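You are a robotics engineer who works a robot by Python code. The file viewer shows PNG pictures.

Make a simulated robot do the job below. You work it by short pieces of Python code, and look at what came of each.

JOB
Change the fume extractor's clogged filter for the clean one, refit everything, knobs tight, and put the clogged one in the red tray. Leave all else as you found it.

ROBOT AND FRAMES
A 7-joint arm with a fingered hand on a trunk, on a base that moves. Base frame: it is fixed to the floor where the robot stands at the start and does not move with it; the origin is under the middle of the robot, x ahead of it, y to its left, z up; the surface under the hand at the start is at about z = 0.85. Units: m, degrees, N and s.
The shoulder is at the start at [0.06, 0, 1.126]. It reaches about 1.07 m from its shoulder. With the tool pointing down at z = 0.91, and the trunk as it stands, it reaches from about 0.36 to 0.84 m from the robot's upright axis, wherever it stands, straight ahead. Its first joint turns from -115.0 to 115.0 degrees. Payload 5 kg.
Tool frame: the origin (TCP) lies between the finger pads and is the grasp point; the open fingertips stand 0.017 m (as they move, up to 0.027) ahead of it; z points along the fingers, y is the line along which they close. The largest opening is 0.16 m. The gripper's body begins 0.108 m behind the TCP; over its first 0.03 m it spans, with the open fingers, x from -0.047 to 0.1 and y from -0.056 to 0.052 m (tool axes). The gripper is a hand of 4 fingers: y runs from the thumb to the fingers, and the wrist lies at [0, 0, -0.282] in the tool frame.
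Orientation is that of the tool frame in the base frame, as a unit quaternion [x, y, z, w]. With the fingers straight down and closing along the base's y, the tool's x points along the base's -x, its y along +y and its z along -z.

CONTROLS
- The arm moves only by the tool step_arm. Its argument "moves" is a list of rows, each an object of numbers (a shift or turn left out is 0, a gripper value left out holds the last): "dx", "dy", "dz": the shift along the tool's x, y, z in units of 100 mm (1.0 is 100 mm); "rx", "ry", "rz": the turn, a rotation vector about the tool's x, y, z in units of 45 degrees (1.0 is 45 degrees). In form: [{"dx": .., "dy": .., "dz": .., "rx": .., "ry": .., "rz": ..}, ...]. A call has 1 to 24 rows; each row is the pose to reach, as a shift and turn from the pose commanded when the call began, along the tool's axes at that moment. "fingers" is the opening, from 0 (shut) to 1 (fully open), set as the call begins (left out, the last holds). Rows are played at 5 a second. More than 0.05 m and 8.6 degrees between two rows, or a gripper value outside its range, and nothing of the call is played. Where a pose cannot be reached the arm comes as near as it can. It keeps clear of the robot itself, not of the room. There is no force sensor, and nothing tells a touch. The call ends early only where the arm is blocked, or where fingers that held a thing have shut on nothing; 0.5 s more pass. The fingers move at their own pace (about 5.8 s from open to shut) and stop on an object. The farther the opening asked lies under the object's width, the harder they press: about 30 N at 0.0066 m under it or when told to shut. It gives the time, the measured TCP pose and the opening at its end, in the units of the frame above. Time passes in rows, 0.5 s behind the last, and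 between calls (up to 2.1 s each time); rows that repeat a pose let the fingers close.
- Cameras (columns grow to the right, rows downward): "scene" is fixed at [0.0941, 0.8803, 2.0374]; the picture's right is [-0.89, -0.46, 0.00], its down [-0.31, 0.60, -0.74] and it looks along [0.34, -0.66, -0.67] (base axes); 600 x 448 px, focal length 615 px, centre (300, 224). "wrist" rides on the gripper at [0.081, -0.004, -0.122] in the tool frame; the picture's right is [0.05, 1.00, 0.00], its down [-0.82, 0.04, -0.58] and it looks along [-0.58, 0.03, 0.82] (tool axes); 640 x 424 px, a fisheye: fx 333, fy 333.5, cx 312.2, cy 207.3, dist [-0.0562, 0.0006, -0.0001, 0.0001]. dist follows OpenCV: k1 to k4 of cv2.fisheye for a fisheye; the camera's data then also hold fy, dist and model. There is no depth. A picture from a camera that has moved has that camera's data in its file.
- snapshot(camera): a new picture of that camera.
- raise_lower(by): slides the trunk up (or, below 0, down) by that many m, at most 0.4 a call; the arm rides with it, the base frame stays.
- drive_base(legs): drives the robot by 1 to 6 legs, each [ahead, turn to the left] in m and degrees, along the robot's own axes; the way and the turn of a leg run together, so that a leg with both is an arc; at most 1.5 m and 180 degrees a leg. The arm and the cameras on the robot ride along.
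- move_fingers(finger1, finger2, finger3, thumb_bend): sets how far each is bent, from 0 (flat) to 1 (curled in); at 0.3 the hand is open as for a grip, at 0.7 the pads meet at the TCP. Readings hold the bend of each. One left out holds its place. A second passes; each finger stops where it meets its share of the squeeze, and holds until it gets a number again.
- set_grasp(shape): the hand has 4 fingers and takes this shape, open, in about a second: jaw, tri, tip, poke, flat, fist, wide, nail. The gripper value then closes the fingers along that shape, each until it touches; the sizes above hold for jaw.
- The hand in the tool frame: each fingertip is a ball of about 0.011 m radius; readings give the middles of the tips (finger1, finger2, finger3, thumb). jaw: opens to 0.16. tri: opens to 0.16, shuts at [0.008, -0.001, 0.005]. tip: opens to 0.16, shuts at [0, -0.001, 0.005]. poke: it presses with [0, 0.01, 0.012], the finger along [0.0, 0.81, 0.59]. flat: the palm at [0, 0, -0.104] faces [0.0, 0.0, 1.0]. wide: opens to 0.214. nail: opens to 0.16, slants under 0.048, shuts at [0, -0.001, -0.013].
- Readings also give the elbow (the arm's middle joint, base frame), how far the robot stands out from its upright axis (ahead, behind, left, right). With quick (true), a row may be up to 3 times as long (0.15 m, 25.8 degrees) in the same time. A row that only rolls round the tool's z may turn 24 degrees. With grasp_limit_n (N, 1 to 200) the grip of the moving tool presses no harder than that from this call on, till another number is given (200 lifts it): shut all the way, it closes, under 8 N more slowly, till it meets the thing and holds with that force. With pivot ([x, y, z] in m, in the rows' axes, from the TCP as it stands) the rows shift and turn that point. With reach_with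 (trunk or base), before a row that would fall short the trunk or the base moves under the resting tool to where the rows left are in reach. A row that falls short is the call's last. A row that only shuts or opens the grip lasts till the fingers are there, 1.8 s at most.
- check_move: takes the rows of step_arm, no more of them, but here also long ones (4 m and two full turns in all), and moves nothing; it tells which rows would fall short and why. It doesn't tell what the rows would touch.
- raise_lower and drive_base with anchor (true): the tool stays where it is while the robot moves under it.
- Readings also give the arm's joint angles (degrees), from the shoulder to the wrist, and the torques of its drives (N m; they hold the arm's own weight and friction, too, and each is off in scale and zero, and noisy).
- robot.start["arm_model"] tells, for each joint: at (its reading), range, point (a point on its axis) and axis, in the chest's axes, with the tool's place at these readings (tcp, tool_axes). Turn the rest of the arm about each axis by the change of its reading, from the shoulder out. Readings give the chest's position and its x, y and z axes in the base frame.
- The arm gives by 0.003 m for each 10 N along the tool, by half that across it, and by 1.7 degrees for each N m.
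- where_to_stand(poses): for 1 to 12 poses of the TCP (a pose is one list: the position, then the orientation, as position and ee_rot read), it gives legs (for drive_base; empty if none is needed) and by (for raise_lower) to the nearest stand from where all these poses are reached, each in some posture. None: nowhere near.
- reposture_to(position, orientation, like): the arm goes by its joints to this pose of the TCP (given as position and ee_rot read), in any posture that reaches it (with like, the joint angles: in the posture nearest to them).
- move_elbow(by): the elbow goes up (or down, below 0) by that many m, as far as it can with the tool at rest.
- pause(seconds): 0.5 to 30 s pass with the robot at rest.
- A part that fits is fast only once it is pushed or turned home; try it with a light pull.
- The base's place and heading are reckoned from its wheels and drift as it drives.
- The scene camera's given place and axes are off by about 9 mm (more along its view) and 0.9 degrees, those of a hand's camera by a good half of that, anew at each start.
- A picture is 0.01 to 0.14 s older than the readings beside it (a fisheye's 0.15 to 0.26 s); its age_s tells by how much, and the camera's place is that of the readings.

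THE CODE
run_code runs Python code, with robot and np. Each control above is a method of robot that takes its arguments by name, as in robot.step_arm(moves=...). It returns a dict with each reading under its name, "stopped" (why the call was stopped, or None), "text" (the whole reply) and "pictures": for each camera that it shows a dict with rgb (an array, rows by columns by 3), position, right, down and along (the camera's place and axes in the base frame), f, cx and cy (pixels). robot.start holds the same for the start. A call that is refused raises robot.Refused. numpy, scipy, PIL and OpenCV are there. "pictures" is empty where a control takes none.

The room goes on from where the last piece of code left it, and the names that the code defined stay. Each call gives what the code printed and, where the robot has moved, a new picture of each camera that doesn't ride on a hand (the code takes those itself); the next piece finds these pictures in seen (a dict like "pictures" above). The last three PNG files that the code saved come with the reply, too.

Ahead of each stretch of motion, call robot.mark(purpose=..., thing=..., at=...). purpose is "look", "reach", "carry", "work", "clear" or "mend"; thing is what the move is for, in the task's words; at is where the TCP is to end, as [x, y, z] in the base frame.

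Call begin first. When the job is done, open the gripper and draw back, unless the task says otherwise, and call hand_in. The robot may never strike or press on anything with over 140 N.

Request:
begin()

```text
The code runs in /workdir/runs/start0.
time: 0.0
position: [0.3784, -0.2615, 1.0525]
ee_rot: [0.001, 1.0, 0.0, 0.0]
opening: 0.16
shape: jaw
bend: [0.3, 0.3, 0.3, 0.3]
fingertips: [[0.0309, 0.0902, 0.0065], [0.0, 0.0897, 0.0075], [-0.0301, 0.0906, 0.0069], [-0.0003, -0.0924, 0.0038]]
joint angles: [58.4, 3.0, 19.5, 119.3, -19.8, 67.9, -147.0]
joint torques: [0.63, -13.59, 0.32, -11.96, -0.05, 0.05, -0.02]
elbow: [0.0992, -0.041, 1.5119]
trunk travel left (down, up): [-0.735, 0.255]
robot x, y, heading: [0.0005, -0.0002, -0.3]
stands out: [0.445, 0.302, 0.345, 0.37]
chest position: [0.0003, -0.0003, 1.1263]
chest axes: [[1.0, 0.0, 0.0], [0.0, 1.0, 0.0], [0.0, 0.0, 1.0]]
at 0 s; pictures: scene
```

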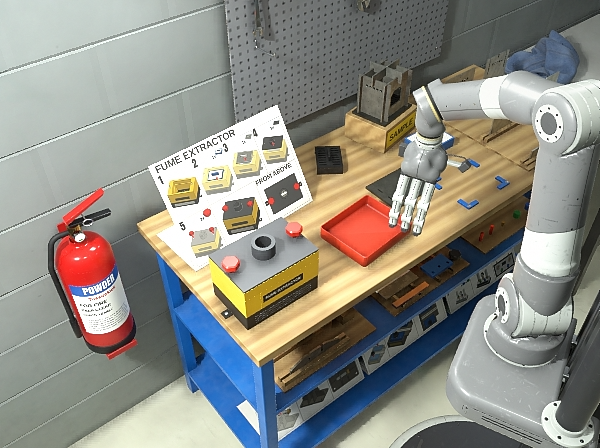

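```python
from PIL import Image
import cv2, json
print(robot.start.keys())
print(robot.start['arm_model'])
s=robot.snapshot(camera='scene'); p=s['pictures']['scene']
print({k:v for k,v in p.items() if k!='rgb'})
S0=p
im=Image.fromarray(p['rgb']); im.crop((130,90,350,350)).resize((1100,1300),Image.LANCZOS).save('a.png')
im.crop((300,30,600,290)).resize((1350,1170),Image.LANCZOS).save('b.png')
w=robot.snapshot(camera='wrist'); p=w['pictures']['wrist'];W0=p
print({k:v for k,v in p.items() if k!='rgb'})
Image.fromarray(p['rgb']).resize((1280,848),Image.LANCZOS).save('c.png')
```

```text
dict_keys(['stopped', 'text', 'time', 'position', 'ee_rot', 'opening', 'shape', 'bend', 'fingertips', 'joint angles', 'joint torques', 'elbow', 'trunk travel left (down, up)', 'robot x, y, heading', 'stands out', 'chest position', 'chest axes', 'pictures', 'arm_model'])
{'at': [58.39, 3.0, 19.48, 119.3, -19.78, 67.93, -146.95], 'range': [[-112.0, 112.0], [-18.0, 155.0], [-147.0, 147.0], [2.0, 147.0], [-164.0, 164.0], [-164.0, 164.0], [-172.0, 172.0]], 'point': [[0.06, 0.0, -0.0999], [0.06, 0.0, 0.0001], [0.0632, -0.0052, 0.116], [0.1013, -0.042, 0.3845], [0.2009, -0.1217, 0.351], [0.3786, -0.262, 0.2089], [0.3786, -0.262, 0.1389]], 'axis': [[0.0, 0.0, -1.0], [0.8516, 0.5242, 0.0], [0.0274, -0.0446, 0.9986], [0.6283, 0.7778, 0.0175], [0.6646, -0.5249, -0.5318], [0.7259, 0.4725, -0.4999], [0.0003, 0.0003, -1.0]], 'slides': [False, False, False, False, False, False, False], 'tcp': [0.3786, -0.262, -0.0728], 'tool_axes': [[-1.0, -0.0003, -0.0003], [-0.0003, 1.0, 0.0003], [0.0003, 0.0003, -1.0]]}
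{'position': array([0.0941, 0.8803, 2.0374]), 'right': array([-0.8895, -0.457 ,  0.    ]), 'down': array([-0.3072,  0.598 , -0.7403]), 'along': array([ 0.3383, -0.6585, -0.6723]), 'f': 615.4, 'cx': 300.0, 'cy': 224.0, 'age_s': 0.087}
{'position': array([ 0.2981, -0.2671,  1.1764]), 'right': array([-0.0507,  0.9988,  0.0013]), 'down': array([0.8149, 0.0406, 0.5783]), 'along': array([ 0.5775,  0.0303, -0.8159]), 'f': 333.0, 'cx': 312.2, 'cy': 207.3, 'fy': 333.5, 'dist': array([-0.0562,  0.0006, -0.0001,  0.0001]), 'model': 'fisheye', 'age_s': 0.198}
at 0 s; pictures: a.png, b.png, c.png
```

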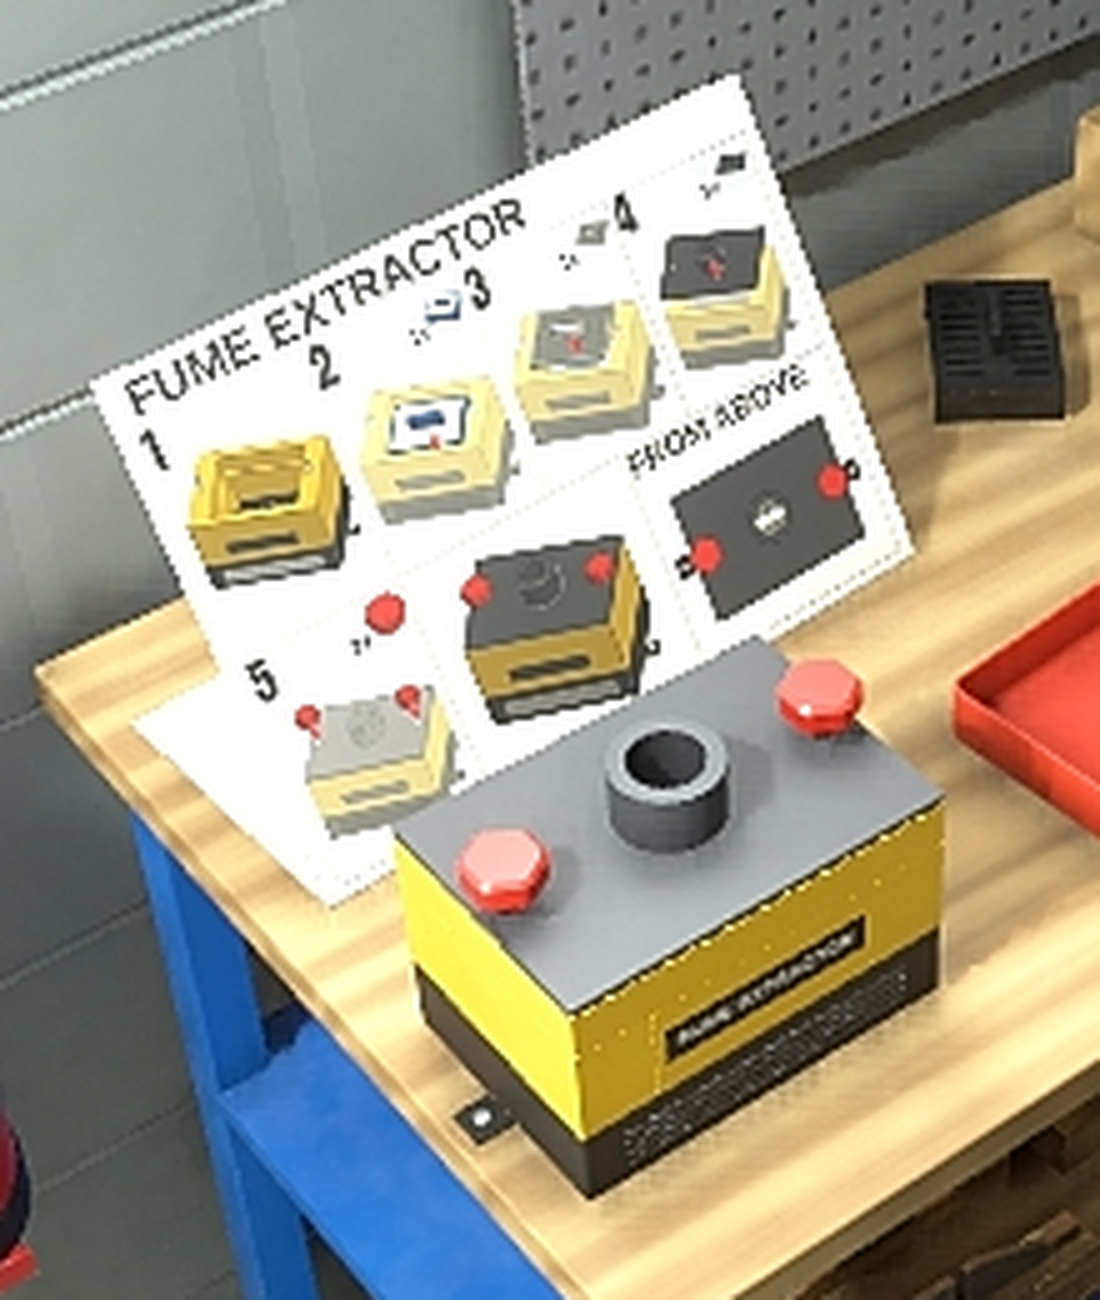

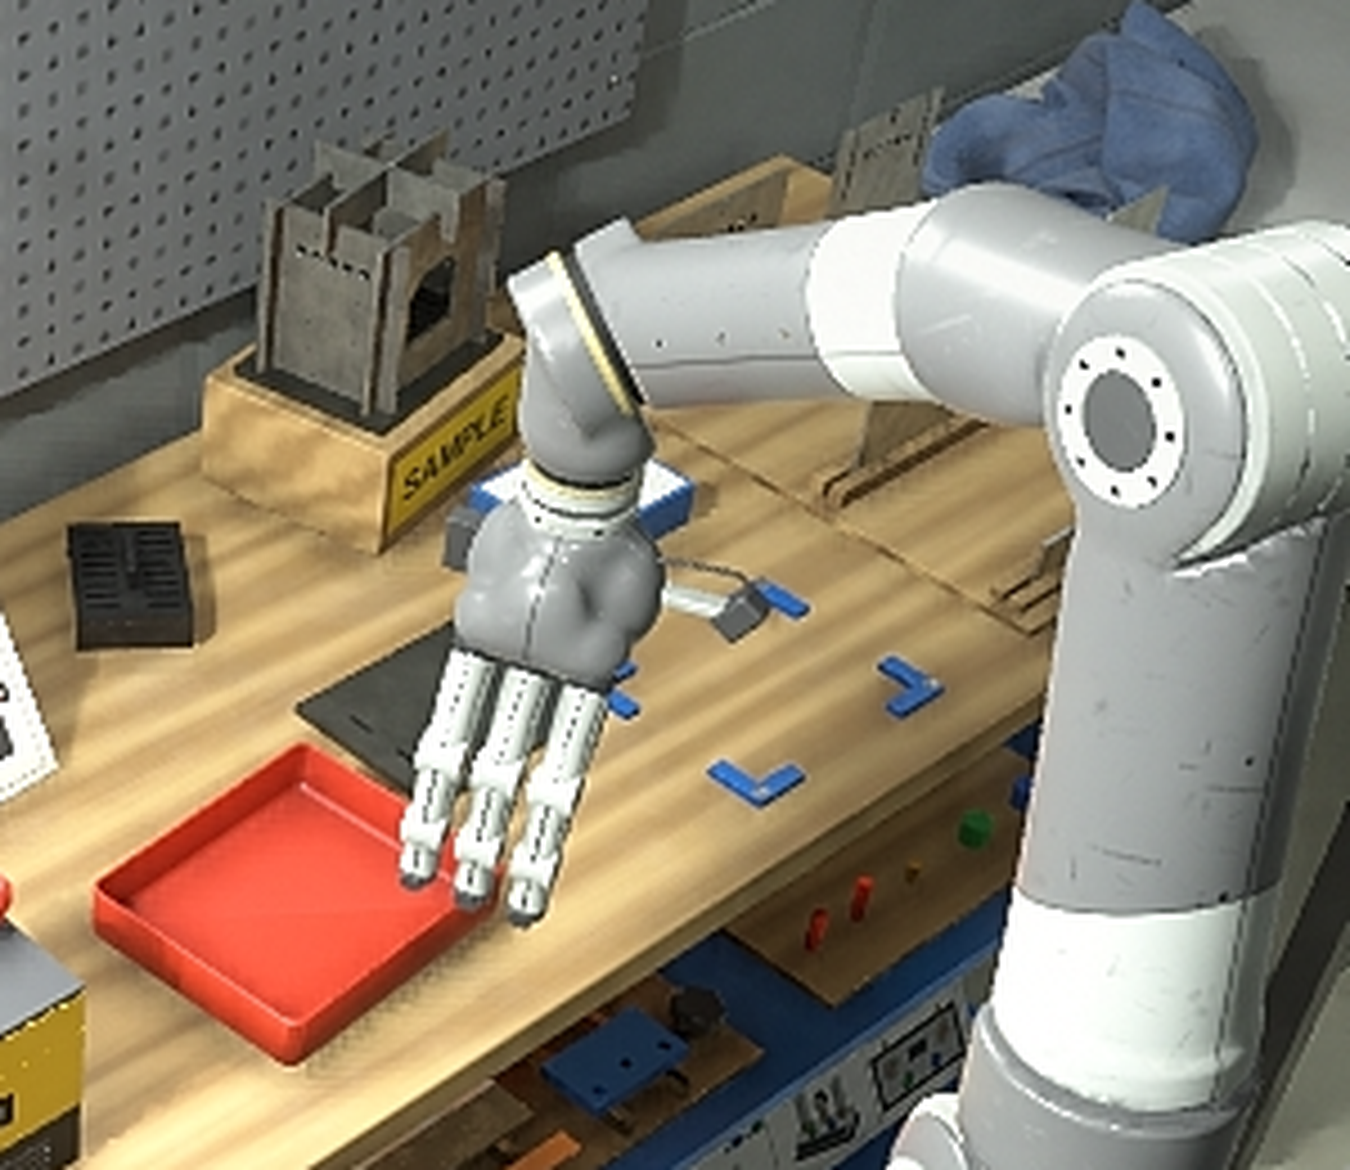

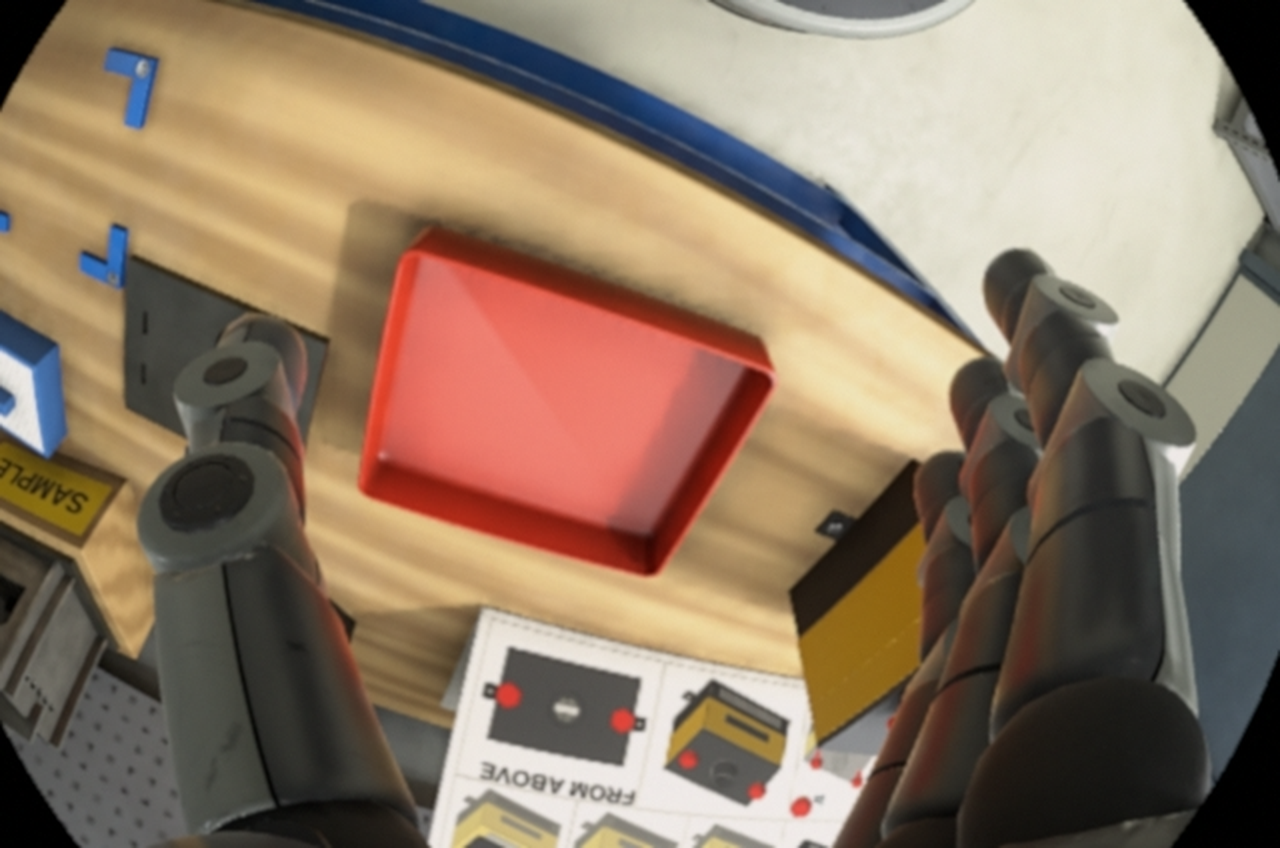

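```python
from scipy.spatial.transform import Rotation as R
def ray(p,u,v):
    if p.get('model')=='fisheye':
        K=np.array([[p['f'],0,p['cx']],[0,p['fy'],p['cy']],[0,0,1.]])
        x=(u-p['cx'])/p['f']; y=(v-p['cy'])/p['fy']; td=np.hypot(x,y); k=p['dist']
        t=td
        for i in range(20):
            t=t-(t*(1+k[0]*t**2+k[1]*t**4+k[2]*t**6+k[3]*t**8)-td)/(1+3*k[0]*t**2+5*k[1]*t**4+7*k[2]*t**6+9*k[3]*t**8)
        s=np.sin(t)/max(td,1e-9)
        d=np.array([x*s,y*s,np.cos(t)])
    else:
        d=np.array([(u-p['cx'])/p['f'],(v-p['cy'])/p['f'],1.])
    d=d[0]*np.array(p['right'])+d[1]*np.array(p['down'])+d[2]*np.array(p['along'])
    return np.array(p['position']),d/np.linalg.norm(d)
def onz(p,u,v,z):
    o,d=ray(p,u,v); return o+d*(z-o[2])/d[2]
def proj(p,X):
    X=np.atleast_2d(np.array(X,float))-np.array(p['position'])
    c=np.stack([X@np.array(p['right']),X@np.array(p['down']),X@np.array(p['along'])],-1)
    if p.get('model')=='fisheye':
        r=np.hypot(c[...,0],c[...,1]); t=np.arctan2(r,c[...,2]); k=p['dist']
        td=t*(1+k[0]*t**2+k[1]*t**4+k[2]*t**6+k[3]*t**8)
        return np.stack([p['cx']+p['f']*td*c[...,0]/np.maximum(r,1e-9),p['cy']+p['fy']*td*c[...,1]/np.maximum(r,1e-9)],-1)
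    return np.stack([p['cx']+p['f']*c[...,0]/c[...,2],p['cy']+p['f']*c[...,1]/c[...,2]],-1)
def tri(obs):
    A=np.zeros((3,3));b=np.zeros(3);rs=[]
    for p,u,v in obs:
        o,d=ray(p,u,v);M=np.eye(3)-np.outer(d,d);A+=M;b+=M@o;rs.append((o,M))
    X=np.linalg.solve(A,b)
    return X,[round(float(np.linalg.norm(M@(X-o))),4) for o,M in rs]
def ortho(p,z,x0,x1,y0,y1,res=0.0005,grid=0.05):
    # up = +x, left = +y
    xs=np.arange(x1,x0,-res); ys=np.arange(y1,y0,-res)
    X,Y=np.meshgrid(xs,ys,indexing='ij')
    uv=proj(p,np.stack([X,Y,np.full_like(X,z)],-1)).astype(np.float32)
    im=cv2.remap(p['rgb'],uv[...,0],uv[...,1],cv2.INTER_CUBIC).copy()
    if grid:
        for x in np.arange(np.ceil(x0/grid)*grid,x1,grid):
            r=int(round((x1-x)/res)); cv2.putText(im,'%.3f'%x,(0,r),0,0.45,(0,255,255),1)
            for y in np.arange(np.ceil(y0/grid)*grid,y1,grid):
                c=int(round((y1-y)/res)); cv2.drawMarker(im,(c,r),(0,255,255),cv2.MARKER_CROSS,7,1)
        for y in np.arange(np.ceil(y0/grid)*grid,y1,grid):
            c=int(round((y1-y)/res)); cv2.putText(im,'%.3f'%y,(c-20,12),0,0.45,(0,255,255),1)
    return im
def crop(p,box,k,name):
    Image.fromarray(p['rgb']).crop(box).resize((int((box[2]-box[0])*k),int((box[3]-box[1])*k)),Image.BICUBIC).save(name)
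np.set_printoptions(precision=4,suppress=True)
# tray corners
sc=lambda x,y:(300+x/4.5-0.5,30+y/4.5-0.5)
sa=lambda x,y:(130+x/5-0.5,90+y/5-0.5)
wc=lambda x,y:(x/2-.5,y/2-.5)
print('tray far-left',tri([(S0,*sc(97,886)),(W0,*wc(654,574))]))
print('tray far-right',tri([(S0,*sc(303,745)),(W0,*wc(362,491))]))
print('tray near-left',tri([(S0,*sc(297,1027)),(W0,*wc(773,374))]))
print('mat',tri([(S0,*sc(297,710)),(W0,*wc(290,490))]))
print('L',tri([(S0,*sc(762,791)),(W0,*wc(143,68))]))
print('card',tri([(S0,*sa(914,551)),(W0,*wc(482,607))]))
print('box corner far right top',tri([(S0,*sa(757,634)),(W0,*wc(817,750))]))
for n,q in dict(bl=(592,1198),br=(940,986),fl=(424,1020),tab=(482,1118)).items(): print(n,onz(S0,*sa(*q),0.85))
for z in (0.94,0.95,0.96,0.97):
  print(z,[onz(S0,*sa(*q),z)[:2] for q in [(574,1012),(944,797),(394,826),(757,634)]])
Image.fromarray(ortho(S0,0.85,0.2,0.95,-1.0,0.4,0.001,0.1)).save('a.png')
Image.fromarray(ortho(W0,0.85,0.2,0.95,-1.0,0.4,0.001,0.1)).save('b.png')
```

```text
tray far-left (array([ 0.6022, -0.2351,  0.9138]), [0.0024, 0.0024])
tray far-right (array([ 0.5387, -0.4015,  0.9236]), [0.0036, 0.0036])
tray near-left (array([ 0.4555, -0.1877,  0.9103]), [0.0027, 0.0027])
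mat (array([ 0.5698, -0.4701,  0.8932]), [0.002, 0.002])
L (array([ 0.2849, -0.5166,  0.898 ]), [0.0115, 0.0115])
card (array([ 0.6872, -0.3545,  0.883 ]), [0.0048, 0.0048])
box corner far right top (array([ 0.667 , -0.1304,  1.0069]), [0.0019, 0.0019])
bl [0.631  0.1107 0.85  ]
br [ 0.5415 -0.0893  0.85  ]
fl [0.7656 0.052  0.85  ]
tab [0.7048 0.0929 0.85  ]
0.94 [array([0.6543, 0.0781]), array([ 0.562 , -0.1322]), array([0.7989, 0.0129]), array([ 0.7061, -0.1985])]
0.95 [array([0.6492, 0.0854]), array([ 0.5577, -0.1229]), array([0.7925, 0.0208]), array([ 0.7005, -0.1887])]
0.96 [array([0.6441, 0.0927]), array([ 0.5535, -0.1137]), array([0.7861, 0.0287]), array([ 0.6949, -0.1788])]
0.97 [array([0.639, 0.1  ]), array([ 0.5492, -0.1045]), array([0.7797, 0.0366]), array([ 0.6893, -0.169 ])]
at 0 s; pictures: a.png, b.png
```

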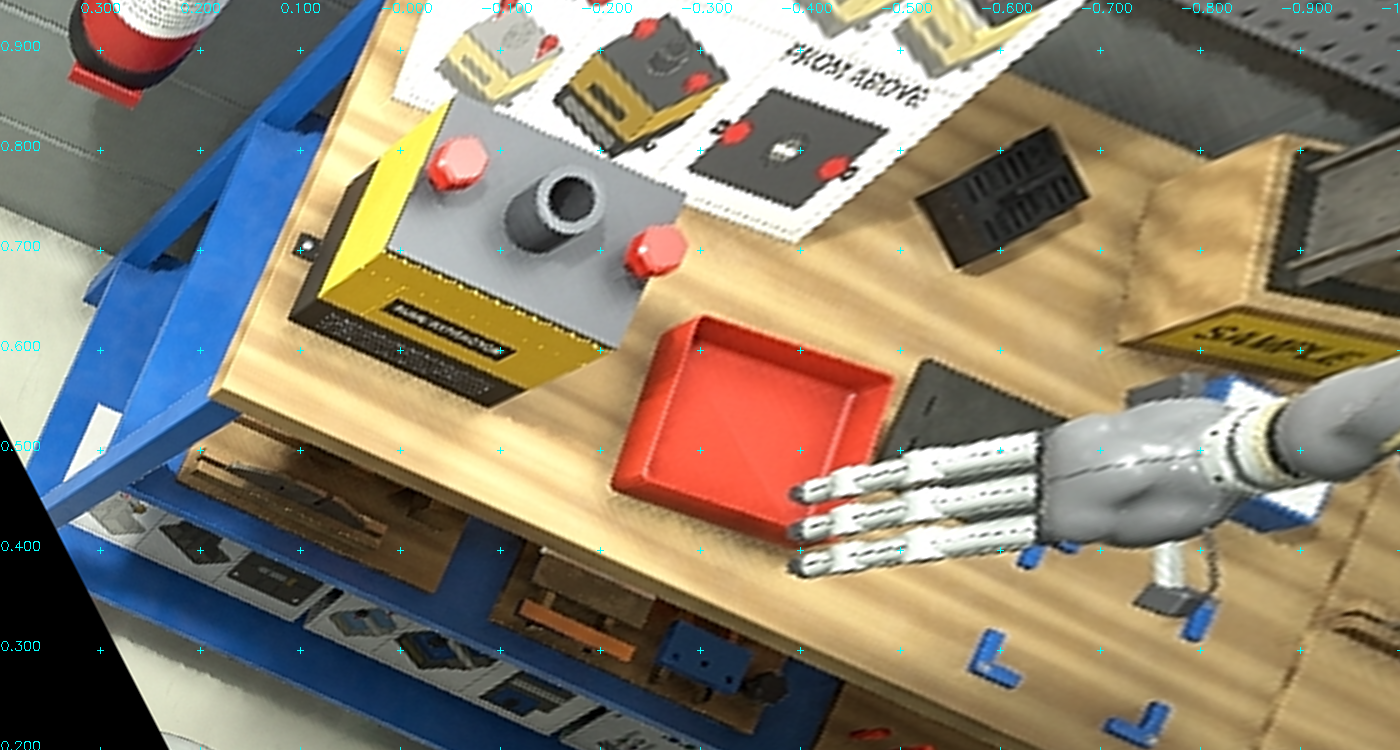

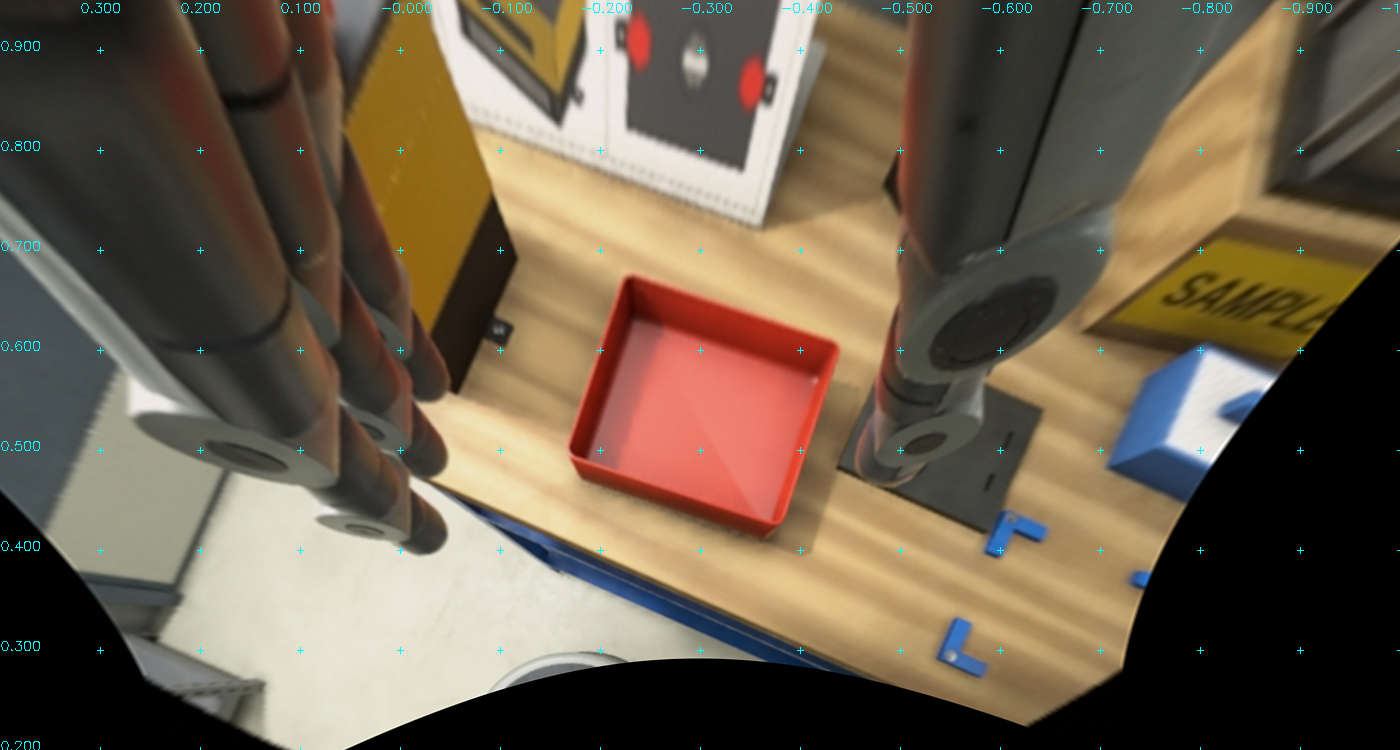

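```python
st=robot.start
def tips(r):
    return np.array(r['position'])+R.from_quat(r['ee_rot']).apply(np.array(r['fingertips']))
T=tips(st);print(T)
print(proj(S0,T));print(proj(W0,T))
def over(p,pts,box,k,name,rad=None,ret=False):
    im=np.array(Image.fromarray(p['rgb']).crop(box).resize((int((box[2]-box[0])*k),int((box[3]-box[1])*k)),Image.BICUBIC)).copy()
    if pts is not None:
      for X,q in zip(pts,proj(p,pts)):
        c=(int(round((q[0]+.5-box[0])*k)),int(round((q[1]+.5-box[1])*k)))
        cv2.drawMarker(im,c,(0,255,0),cv2.MARKER_CROSS,7,1)
        if rad: cv2.circle(im,c,int(rad/np.linalg.norm(X-p['position'])*p['f']*k),(0,255,0),1)
    if ret: return im
    Image.fromarray(im).save(name)
over(S0,T,(370,180,450,250),12,'a.png',0.011)
over(W0,T,(0,0,640,424),2,'b.png',0.011)
```

```text
[[ 0.3477 -0.1712  1.046 ]
 [ 0.3786 -0.1718  1.045 ]
 [ 0.4087 -0.171   1.0456]
 [ 0.3785 -0.3539  1.0487]]
[[408.6165 235.5918]
 [396.2527 231.6599]
 [384.2415 227.7528]
 [421.6385 187.4393]]
[[503.3052 143.3091]
 [484.6052 194.8881]
 [469.3185 239.3369]
 [132.1772 183.8212]]
at 0 s; pictures: a.png, b.png
```

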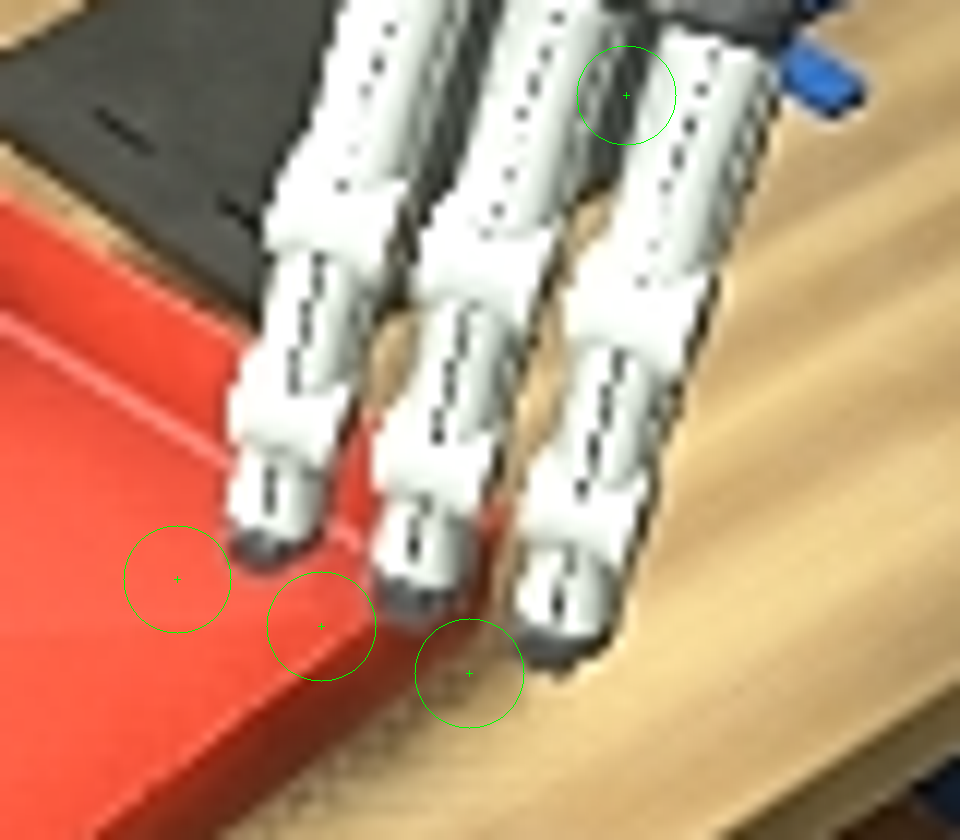

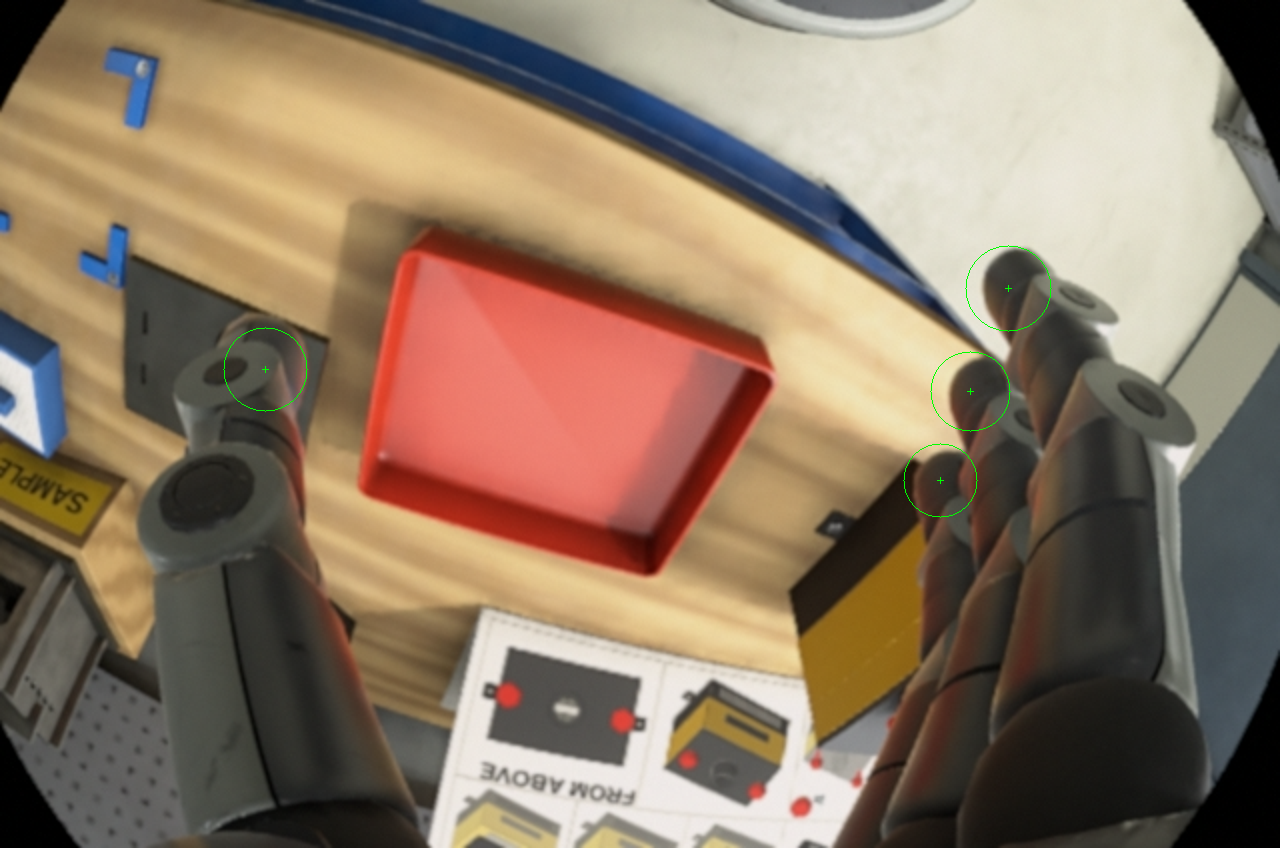

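```python
def corr(p,rv,dp=np.zeros(3)):
    q=dict(p); A=np.stack([p['right'],p['down'],p['along']],1); U,_,Vt=np.linalg.svd(A);A=U@Vt
    B=A@R.from_rotvec(rv).as_matrix()
    q['right'],q['down'],q['along']=B[:,0],B[:,1],B[:,2]; q['position']=np.array(p['position'])+A@dp
    return q
from scipy.optimize import least_squares
obsT=np.array([(563,617),(420,570),(272,522)])/12+[370,180]-np.array([.5,.5])
f=lambda x:np.r_[(proj(corr(S0,x[:3],x[3:]),T[:3])-obsT).ravel()/0.5,x[:3]/0.01,x[3:]/0.006]
xs=least_squares(f,np.zeros(6)).x;print(xs)
S=corr(S0,xs[:3],xs[3:])
print('tray far-left',tri([(S,*sc(97,886)),(W0,*wc(654,574))]))
print('tray far-right',tri([(S,*sc(303,745)),(W0,*wc(362,491))]))
print('tray near-left',tri([(S,*sc(297,1027)),(W0,*wc(773,374))]))
print('L',tri([(S,*sc(762,791)),(W0,*wc(143,68))]))
print('card',tri([(S,*sa(914,551)),(W0,*wc(482,607))]))
print('box corner far right top',tri([(S,*sa(757,634)),(W0,*wc(817,750))]))
print('box corner near right bottom',tri([(S,*sa(940,986)),(W0,*wc(914,460))]))
for n,q in dict(bl=(592,1198),br=(940,986),fl=(424,1020),tab=(482,1118)).items(): print(n,onz(S,*sa(*q),0.85))
for z in (0.97,0.98,0.99,1.0):
  print(z,[onz(S,*sa(*q),z)[:2] for q in [(574,1012),(944,797),(394,826),(757,634)]])
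for z in (1.0,1.01,1.02,1.03):
  print(z,[onz(S,*sa(*q),z)[:2] for q in [(503,860),(821,688),(667,762)]])
Image.fromarray(ortho(S,0.85,0.2,0.95,-1.0,0.4,0.001,0.1)).save('a.png')
crop(S0,(205,205,325,335),10,'b.png')
```

```text
[-0.0065 -0.0109  0.0004 -0.0026  0.0016  0.0001]
tray far-left (array([ 0.6241, -0.232 ,  0.8925]), [0.0006, 0.0006])
tray far-right (array([ 0.5675, -0.417 ,  0.8884]), [0.0001, 0.0001])
tray near-left (array([ 0.4712, -0.1815,  0.889 ]), [0.0002, 0.0002])
L (array([ 0.2952, -0.5352,  0.8662]), [0.0011, 0.0011])
card (array([ 0.715 , -0.3591,  0.8569]), [0.0005, 0.0005])
box corner far right top (array([ 0.6855, -0.1214,  0.9952]), [0.0013, 0.0013])
box corner near right bottom (array([ 0.5498, -0.0603,  0.8576]), [0.0006, 0.0006])
bl [0.6404 0.1319 0.85  ]
br [ 0.5521 -0.066   0.85  ]
fl [0.7748 0.0746 0.85  ]
tab [0.7141 0.1147 0.85  ]
0.97 [array([0.6477, 0.1208]), array([ 0.5591, -0.0812]), array([0.788 , 0.0589]), array([ 0.6985, -0.1441])]
0.98 [array([0.6425, 0.1279]), array([ 0.5547, -0.0722]), array([0.7815, 0.0666]), array([ 0.6929, -0.1345])]
0.99 [array([0.6374, 0.1351]), array([ 0.5504, -0.0631]), array([0.775 , 0.0743]), array([ 0.6872, -0.1248])]
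1.0 [array([0.6322, 0.1422]), array([ 0.546 , -0.0541]), array([0.7685, 0.082 ]), array([ 0.6816, -0.1152])]
1.0 [array([0.7107, 0.0773]), array([ 0.634 , -0.0946]), array([ 0.6755, -0.0144])]
1.01 [array([0.7047, 0.0851]), array([ 0.6288, -0.0852]), array([ 0.6699, -0.0058])]
1.02 [array([0.6988, 0.0929]), array([ 0.6237, -0.0758]), array([0.6643, 0.0029])]
1.03 [array([0.6929, 0.1006]), array([ 0.6185, -0.0663]), array([0.6587, 0.0115])]
at 0 s; pictures: a.png, b.png
```

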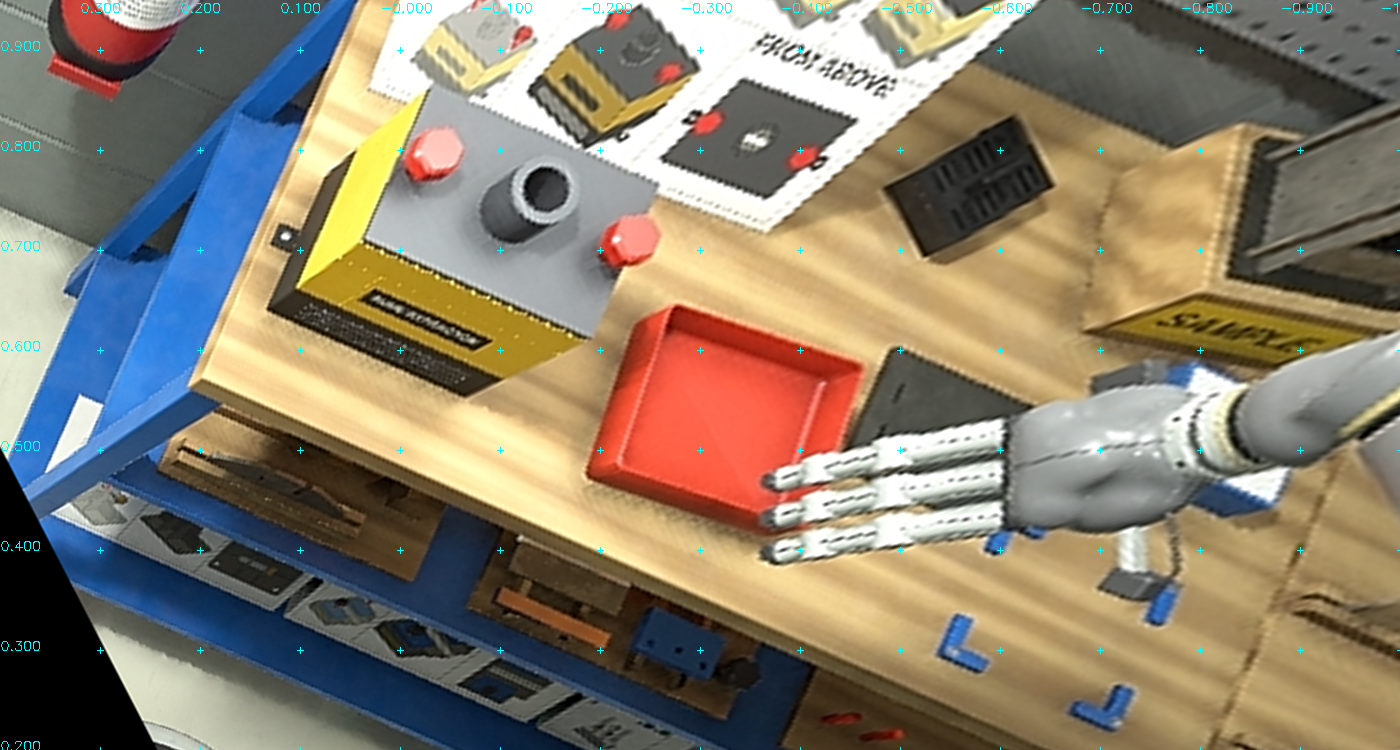

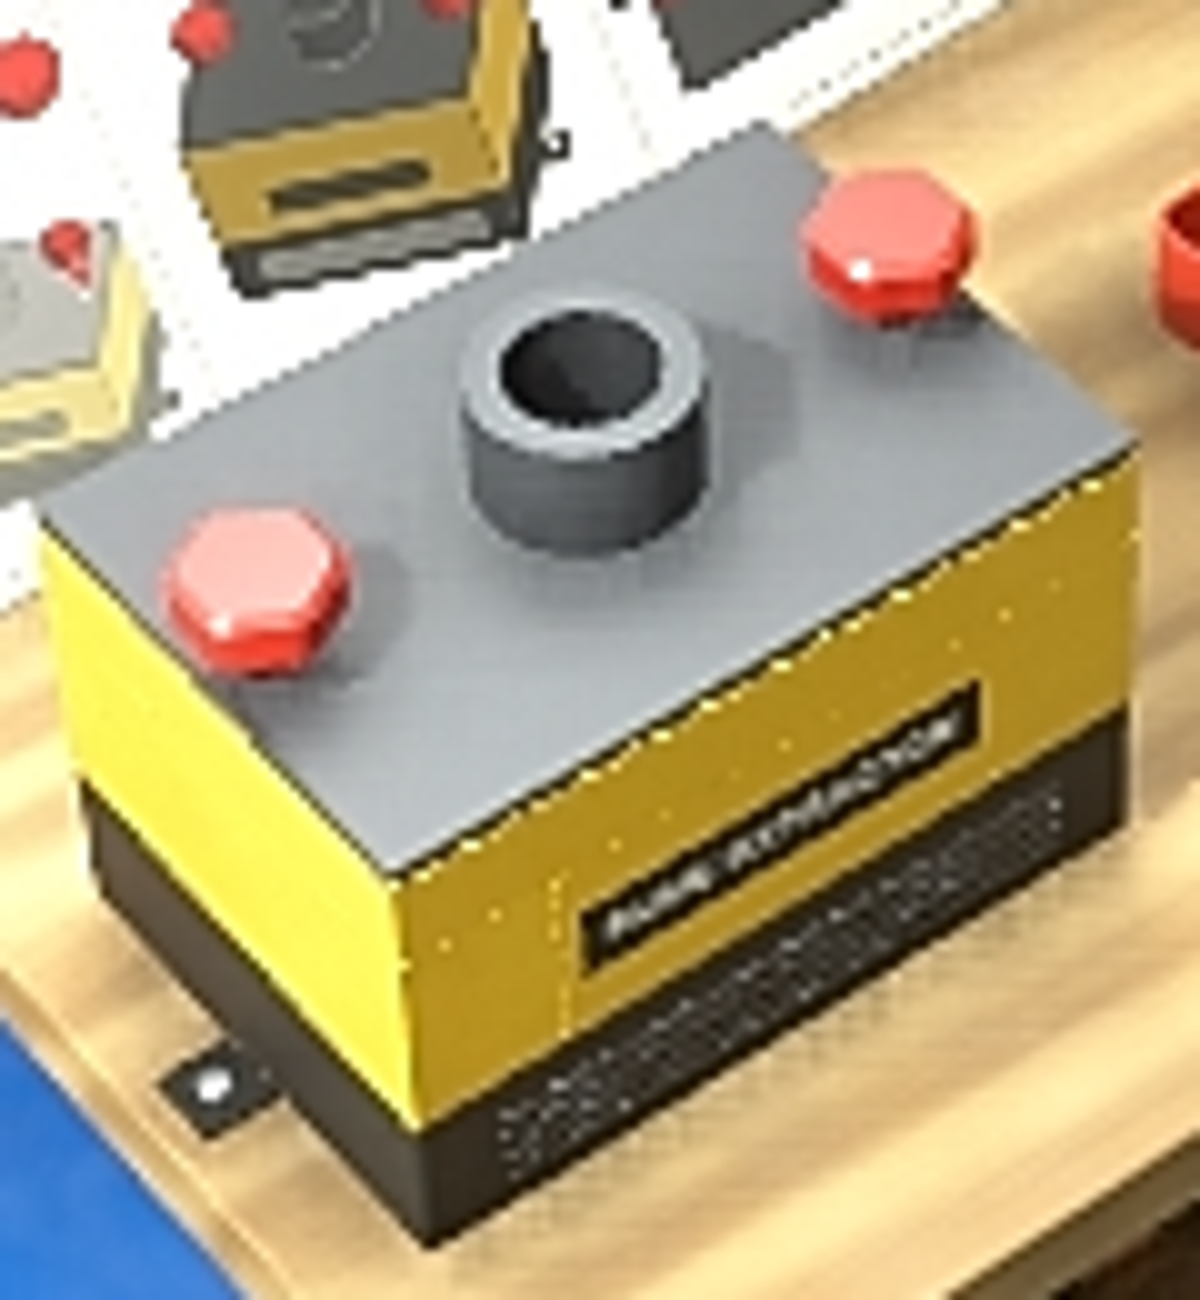

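```python
R0=R.from_quat([0,1,0,0])
def Ry(yaw,tilt=None):
    r=R.from_euler('z',yaw,degrees=True)*R0
    return r if tilt is None else R.from_rotvec(np.radians(tilt))*r
class C: pass
cur=C(); cur.p=np.array([0.3785,-0.2618,1.053]); cur.yaw=0.0; cur.tilt=np.zeros(3)
def state(): return np.r_[cur.p,cur.yaw,cur.tilt]
def setstate(s): cur.p=np.array(s[:3]);cur.yaw=float(s[3]);cur.tilt=np.array(s[4:7])
def full(w): 
    w=np.array(w,float); return np.r_[w,np.zeros(7-len(w))]
def rows_of(states,s0=None):
    s0=state() if s0 is None else s0
    Rc=Ry(s0[3],s0[4:7]); out=[]
    for s in states:
        d=Rc.inv().apply(s[:3]-s0[:3])/0.1
        rv=np.degrees((Rc.inv()*Ry(s[3],s[4:7])).as_rotvec())
        want=-(s[3]-s0[3]); a=np.linalg.norm(rv)
        if abs(want)>150 and a>1e-6:
            c=[rv*(a+360*k)/a for k in (-2,-1,0,1,2)]; rv=min(c,key=lambda v:abs(v[2]-want))
        rv=rv/45
        out.append(dict(dx=float(d[0]),dy=float(d[1]),dz=float(d[2]),rx=float(rv[0]),ry=float(rv[1]),rz=float(rv[2])))
    return out
def plan(wps,step=0.035,ang=8.0,blend=0.0,ease=True):
    P=[state()]+[full(w) for w in wps]
    D=[]
    for a,b in zip(P[:-1],P[1:]):
        L=max(np.linalg.norm(b[:3]-a[:3])/step,np.linalg.norm(b[3:]-a[3:])/ang,1e-3)
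        n=max(int(L*50),1); D+=[a+(b-a)*i/n for i in range(n)]
    D=np.array(D+[P[-1]])
    if blend>0:
        k=int(blend*50); pad=np.r_[np.repeat(D[:1],2*k,0),D,np.repeat(D[-1:],2*k,0)]
        ker=np.ones(2*k+1)/(2*k+1); D=np.stack([np.convolve(pad[:,i],ker,'valid') for i in range(7)],1)
    dl=np.maximum(np.linalg.norm(np.diff(D[:,:3],axis=0),axis=1)/step,np.linalg.norm(np.diff(D[:,3:],axis=0),axis=1)/ang)
    s=np.r_[0,np.cumsum(dl)];L=s[-1]
    if ease and L>1.5:
        n=int(np.ceil(L+1-1e-6)); w=np.ones(n); w[0]=w[-1]=0.5
    else:
        n=max(int(np.ceil(L-1e-6)),1); w=np.ones(n)
    t=np.cumsum(w)/w.sum()*L
    return [np.array([np.interp(x,s,D[:,i]) for i in range(7)]) for x in t]
LOG=[]
def myaw(r):
    m=(R.from_quat(r['ee_rot'])*Ry(cur.yaw,cur.tilt).inv()).as_rotvec(); return np.degrees(m)
def rep(r):
    print('t',r['time'],'stop',r['stopped'],'pos',r['position'],'err mm',np.round((np.array(r['position'])-cur.p)*1000,1),'yaw',round(cur.yaw,1),'roterr',np.round(myaw(r),2),'open',r['opening'])
    print('   q',r['joint angles'],'tau',r['joint torques'])
def play(states,verbose=True,**kw):
    global last
    for i in range(0,len(states),24):
        ch=states[i:i+24]
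        r=robot.step_arm(moves=rows_of(ch),**kw); last=r
        setstate(ch[-1]); LOG.append((state(),{k:v for k,v in r.items() if k!='pictures'}))
        if verbose: rep(r)
        if r['stopped']: print(r['text']); break
    return r
def go(*wps,step=0.035,ang=8.0,blend=0.0,ease=True,hold=0,verbose=True,**kw):
    st=plan(wps,step,ang,blend,ease); st+=[st[-1]]*hold
    return play(st,verbose,**kw)
def chk(*wps):
    r=robot.check_move(moves=rows_of([full(w) for w in wps])); print(r['text']); return r
PICS={}
def wpic(name,save=None,k=2):
    r=robot.snapshot(camera='wrist'); p=r['pictures']['wrist']; p['r']={k_:v for k_,v in r.items() if k_!='pictures'}; p['cmd']=state(); PICS[name]=p
    if save: Image.fromarray(p['rgb']).resize((640*k,424*k),Image.BICUBIC).save(save)
    return p
W0['r']={k:v for k,v in robot.start.items() if k!='pictures'};PICS['w0']=W0
robot.mark(purpose='reach',thing='right knob',at=[0.624,-0.078,1.016])
r=robot.set_grasp(shape='tip');print(r['text'])
chk([0.56,-0.11,1.11,-35])
r=go([0.46,-0.2,1.10,-15],[0.56,-0.11,1.11,-35],blend=1.5,fingers=0.6)
print(r['text'], r['pictures'].keys())
p=wpic('w1','a.png');print(p['r']['text'])
```

```text
time: 0.9
position: [0.3784, -0.2615, 1.0525]
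ee_rot: [0.001, 1.0, 0.0, 0.0]
opening: 0.16
shape: tip
bend: [0.03, 0.3, 0.03, 0.25]
fingertips: [[0.0299, 0.1219, -0.013], [0.0, 0.0897, 0.0075], [-0.0304, 0.1227, -0.012], [-0.0005, -0.0929, 0.0044]]
joint angles: [58.4, 3.0, 19.5, 119.3, -19.8, 67.9, -147.0]
joint torques: [0.39, -13.19, 0.55, -11.97, -0.05, 0.1, 0.06]
elbow: [0.0992, -0.041, 1.5119]
trunk travel left (down, up): [-0.735, 0.255]
robot x, y, heading: [0.0005, -0.0002, -0.3]
stands out: [0.445, 0.302, 0.345, 0.371]
chest position: [0.0003, -0.0003, 1.1263]
chest axes: [[1.0, 0.0, 0.0], [0.0, 1.0, 0.0], [0.0, 0.0, 1.0]]
every row is in reach
fingertips at the last pose, as now bent (base frame): [[0.605, 0.007, 1.123], [0.612, -0.036, 1.104], [0.655, -0.027, 1.123], [0.507, -0.186, 1.106]]
t 3.2 stop None pos [0.5621, -0.1099, 1.1075] err mm [ 2.1  0.1 -2.5] yaw -35.0 roterr [-0.18  0.18 -0.28] open 0.0962
   q [34.9, 15.4, 27.0, 96.6, -31.3, 82.7, -84.7] tau [0.38, -19.64, 1.91, -12.77, 0.09, -0.1, -0.02]
time: 3.2
position: [0.5621, -0.1099, 1.1075]
ee_rot: [0.303, 0.953, -0.002, -0.001]
opening: 0.0962
shape: tip
bend: [0.07, 0.46, 0.07, 0.46]
fingertips: [[0.0302, 0.117, -0.008], [0.0001, 0.0576, 0.0062], [-0.0309, 0.1169, -0.0084], [-0.0003, -0.0604, 0.0045]]
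joint angles: [34.9, 15.4, 27.0, 96.6, -31.3, 82.7, -84.7]
joint torques: [0.38, -19.64, 1.91, -12.77, 0.09, -0.1, -0.02]
elbow: [0.1815, -0.0626, 1.4901]
joints allow a turn about the tool's z of: [260.0, -90.0]
trunk travel left (down, up): [-0.735, 0.255]
robot x, y, heading: [0.0005, -0.0002, -0.3]
stands out: [0.671, 0.302, 0.345, 0.345]
chest position: [0.0006, -0.0003, 1.1263]
chest axes: [[1.0, 0.0, -0.0003], [0.0, 1.0, 0.0], [0.0003, 0.0, 1.0]] dict_keys([])
taken
at 3 s; pictures: scene, a.png
```

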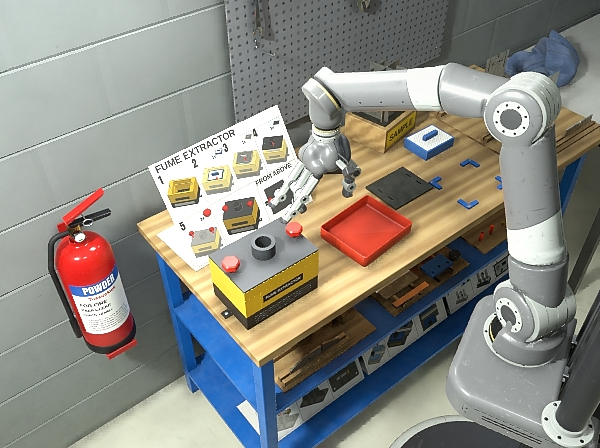

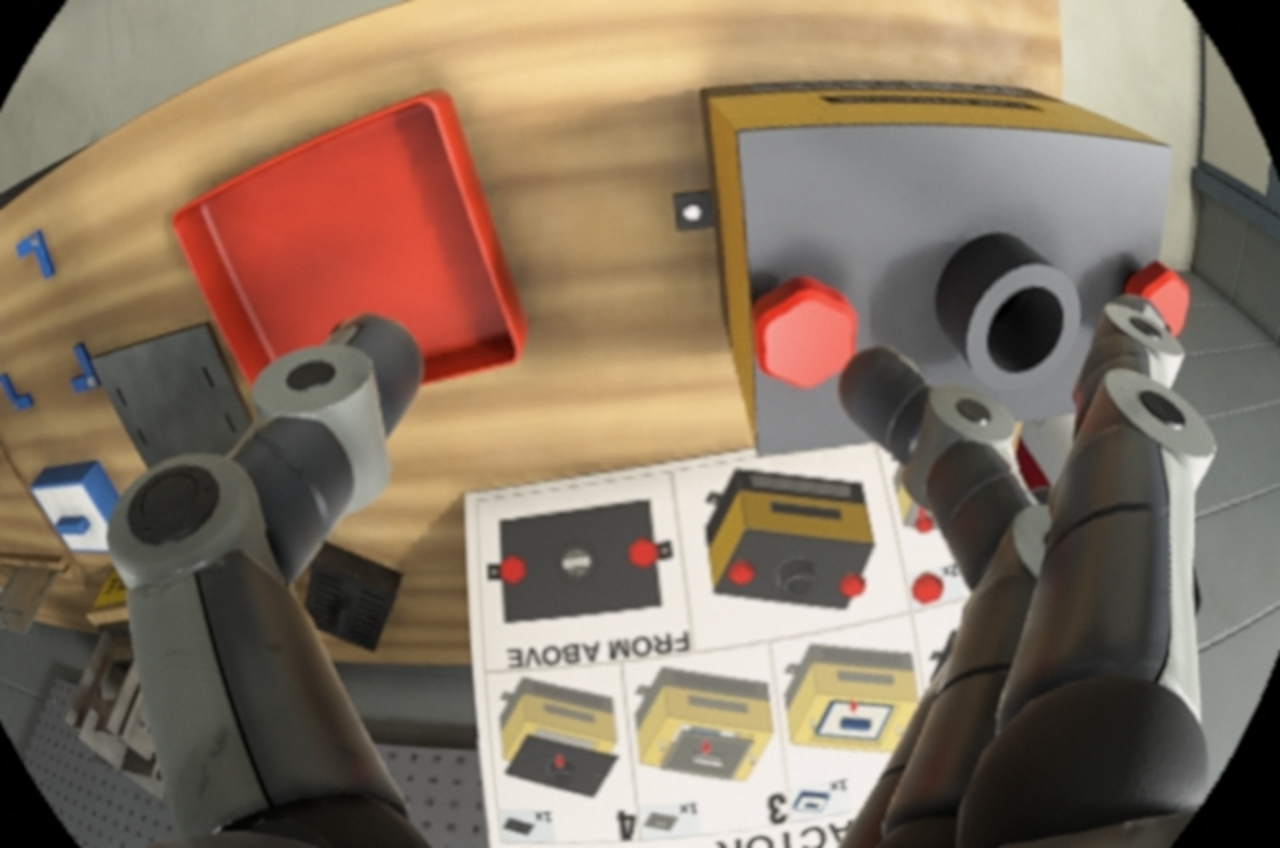

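```python
PICS['w1']['r']={k:v for k,v in last.items() if k!='pictures'}
def wpic(name,save=None,k=2,n=3):
    ps=[robot.snapshot(camera='wrist')['pictures']['wrist'] for i in range(1)]
    p=ps[-1]; p['r']={k_:v for k_,v in last.items() if k_!='pictures'}; p['cmd']=state(); PICS[name]=p
    if save: Image.fromarray(p['rgb']).resize((640*k,424*k),Image.BICUBIC).save(save)
    return p
W1=PICS['w1']; S1=seen['scene']; SC={'s0':(S0,W0['r']),'s1':(S1,W1['r'])}
def cs(p): return corr(p,xs[:3],xs[3:])
Image.fromarray(ortho(W1,1.018,0.54,0.78,-0.16,0.16,0.00025,0.02)).save('a.png')
Image.fromarray(W1['rgb']).crop((230,215,490,424)).rotate(180).resize((1300,1045),Image.LANCZOS).save('b.png')
over(cs(S1),tips(W1['r']),(250,110,470,250),6,'c.png',0.011)
```

```text
at 3 s; pictures: a.png, b.png, c.png
```

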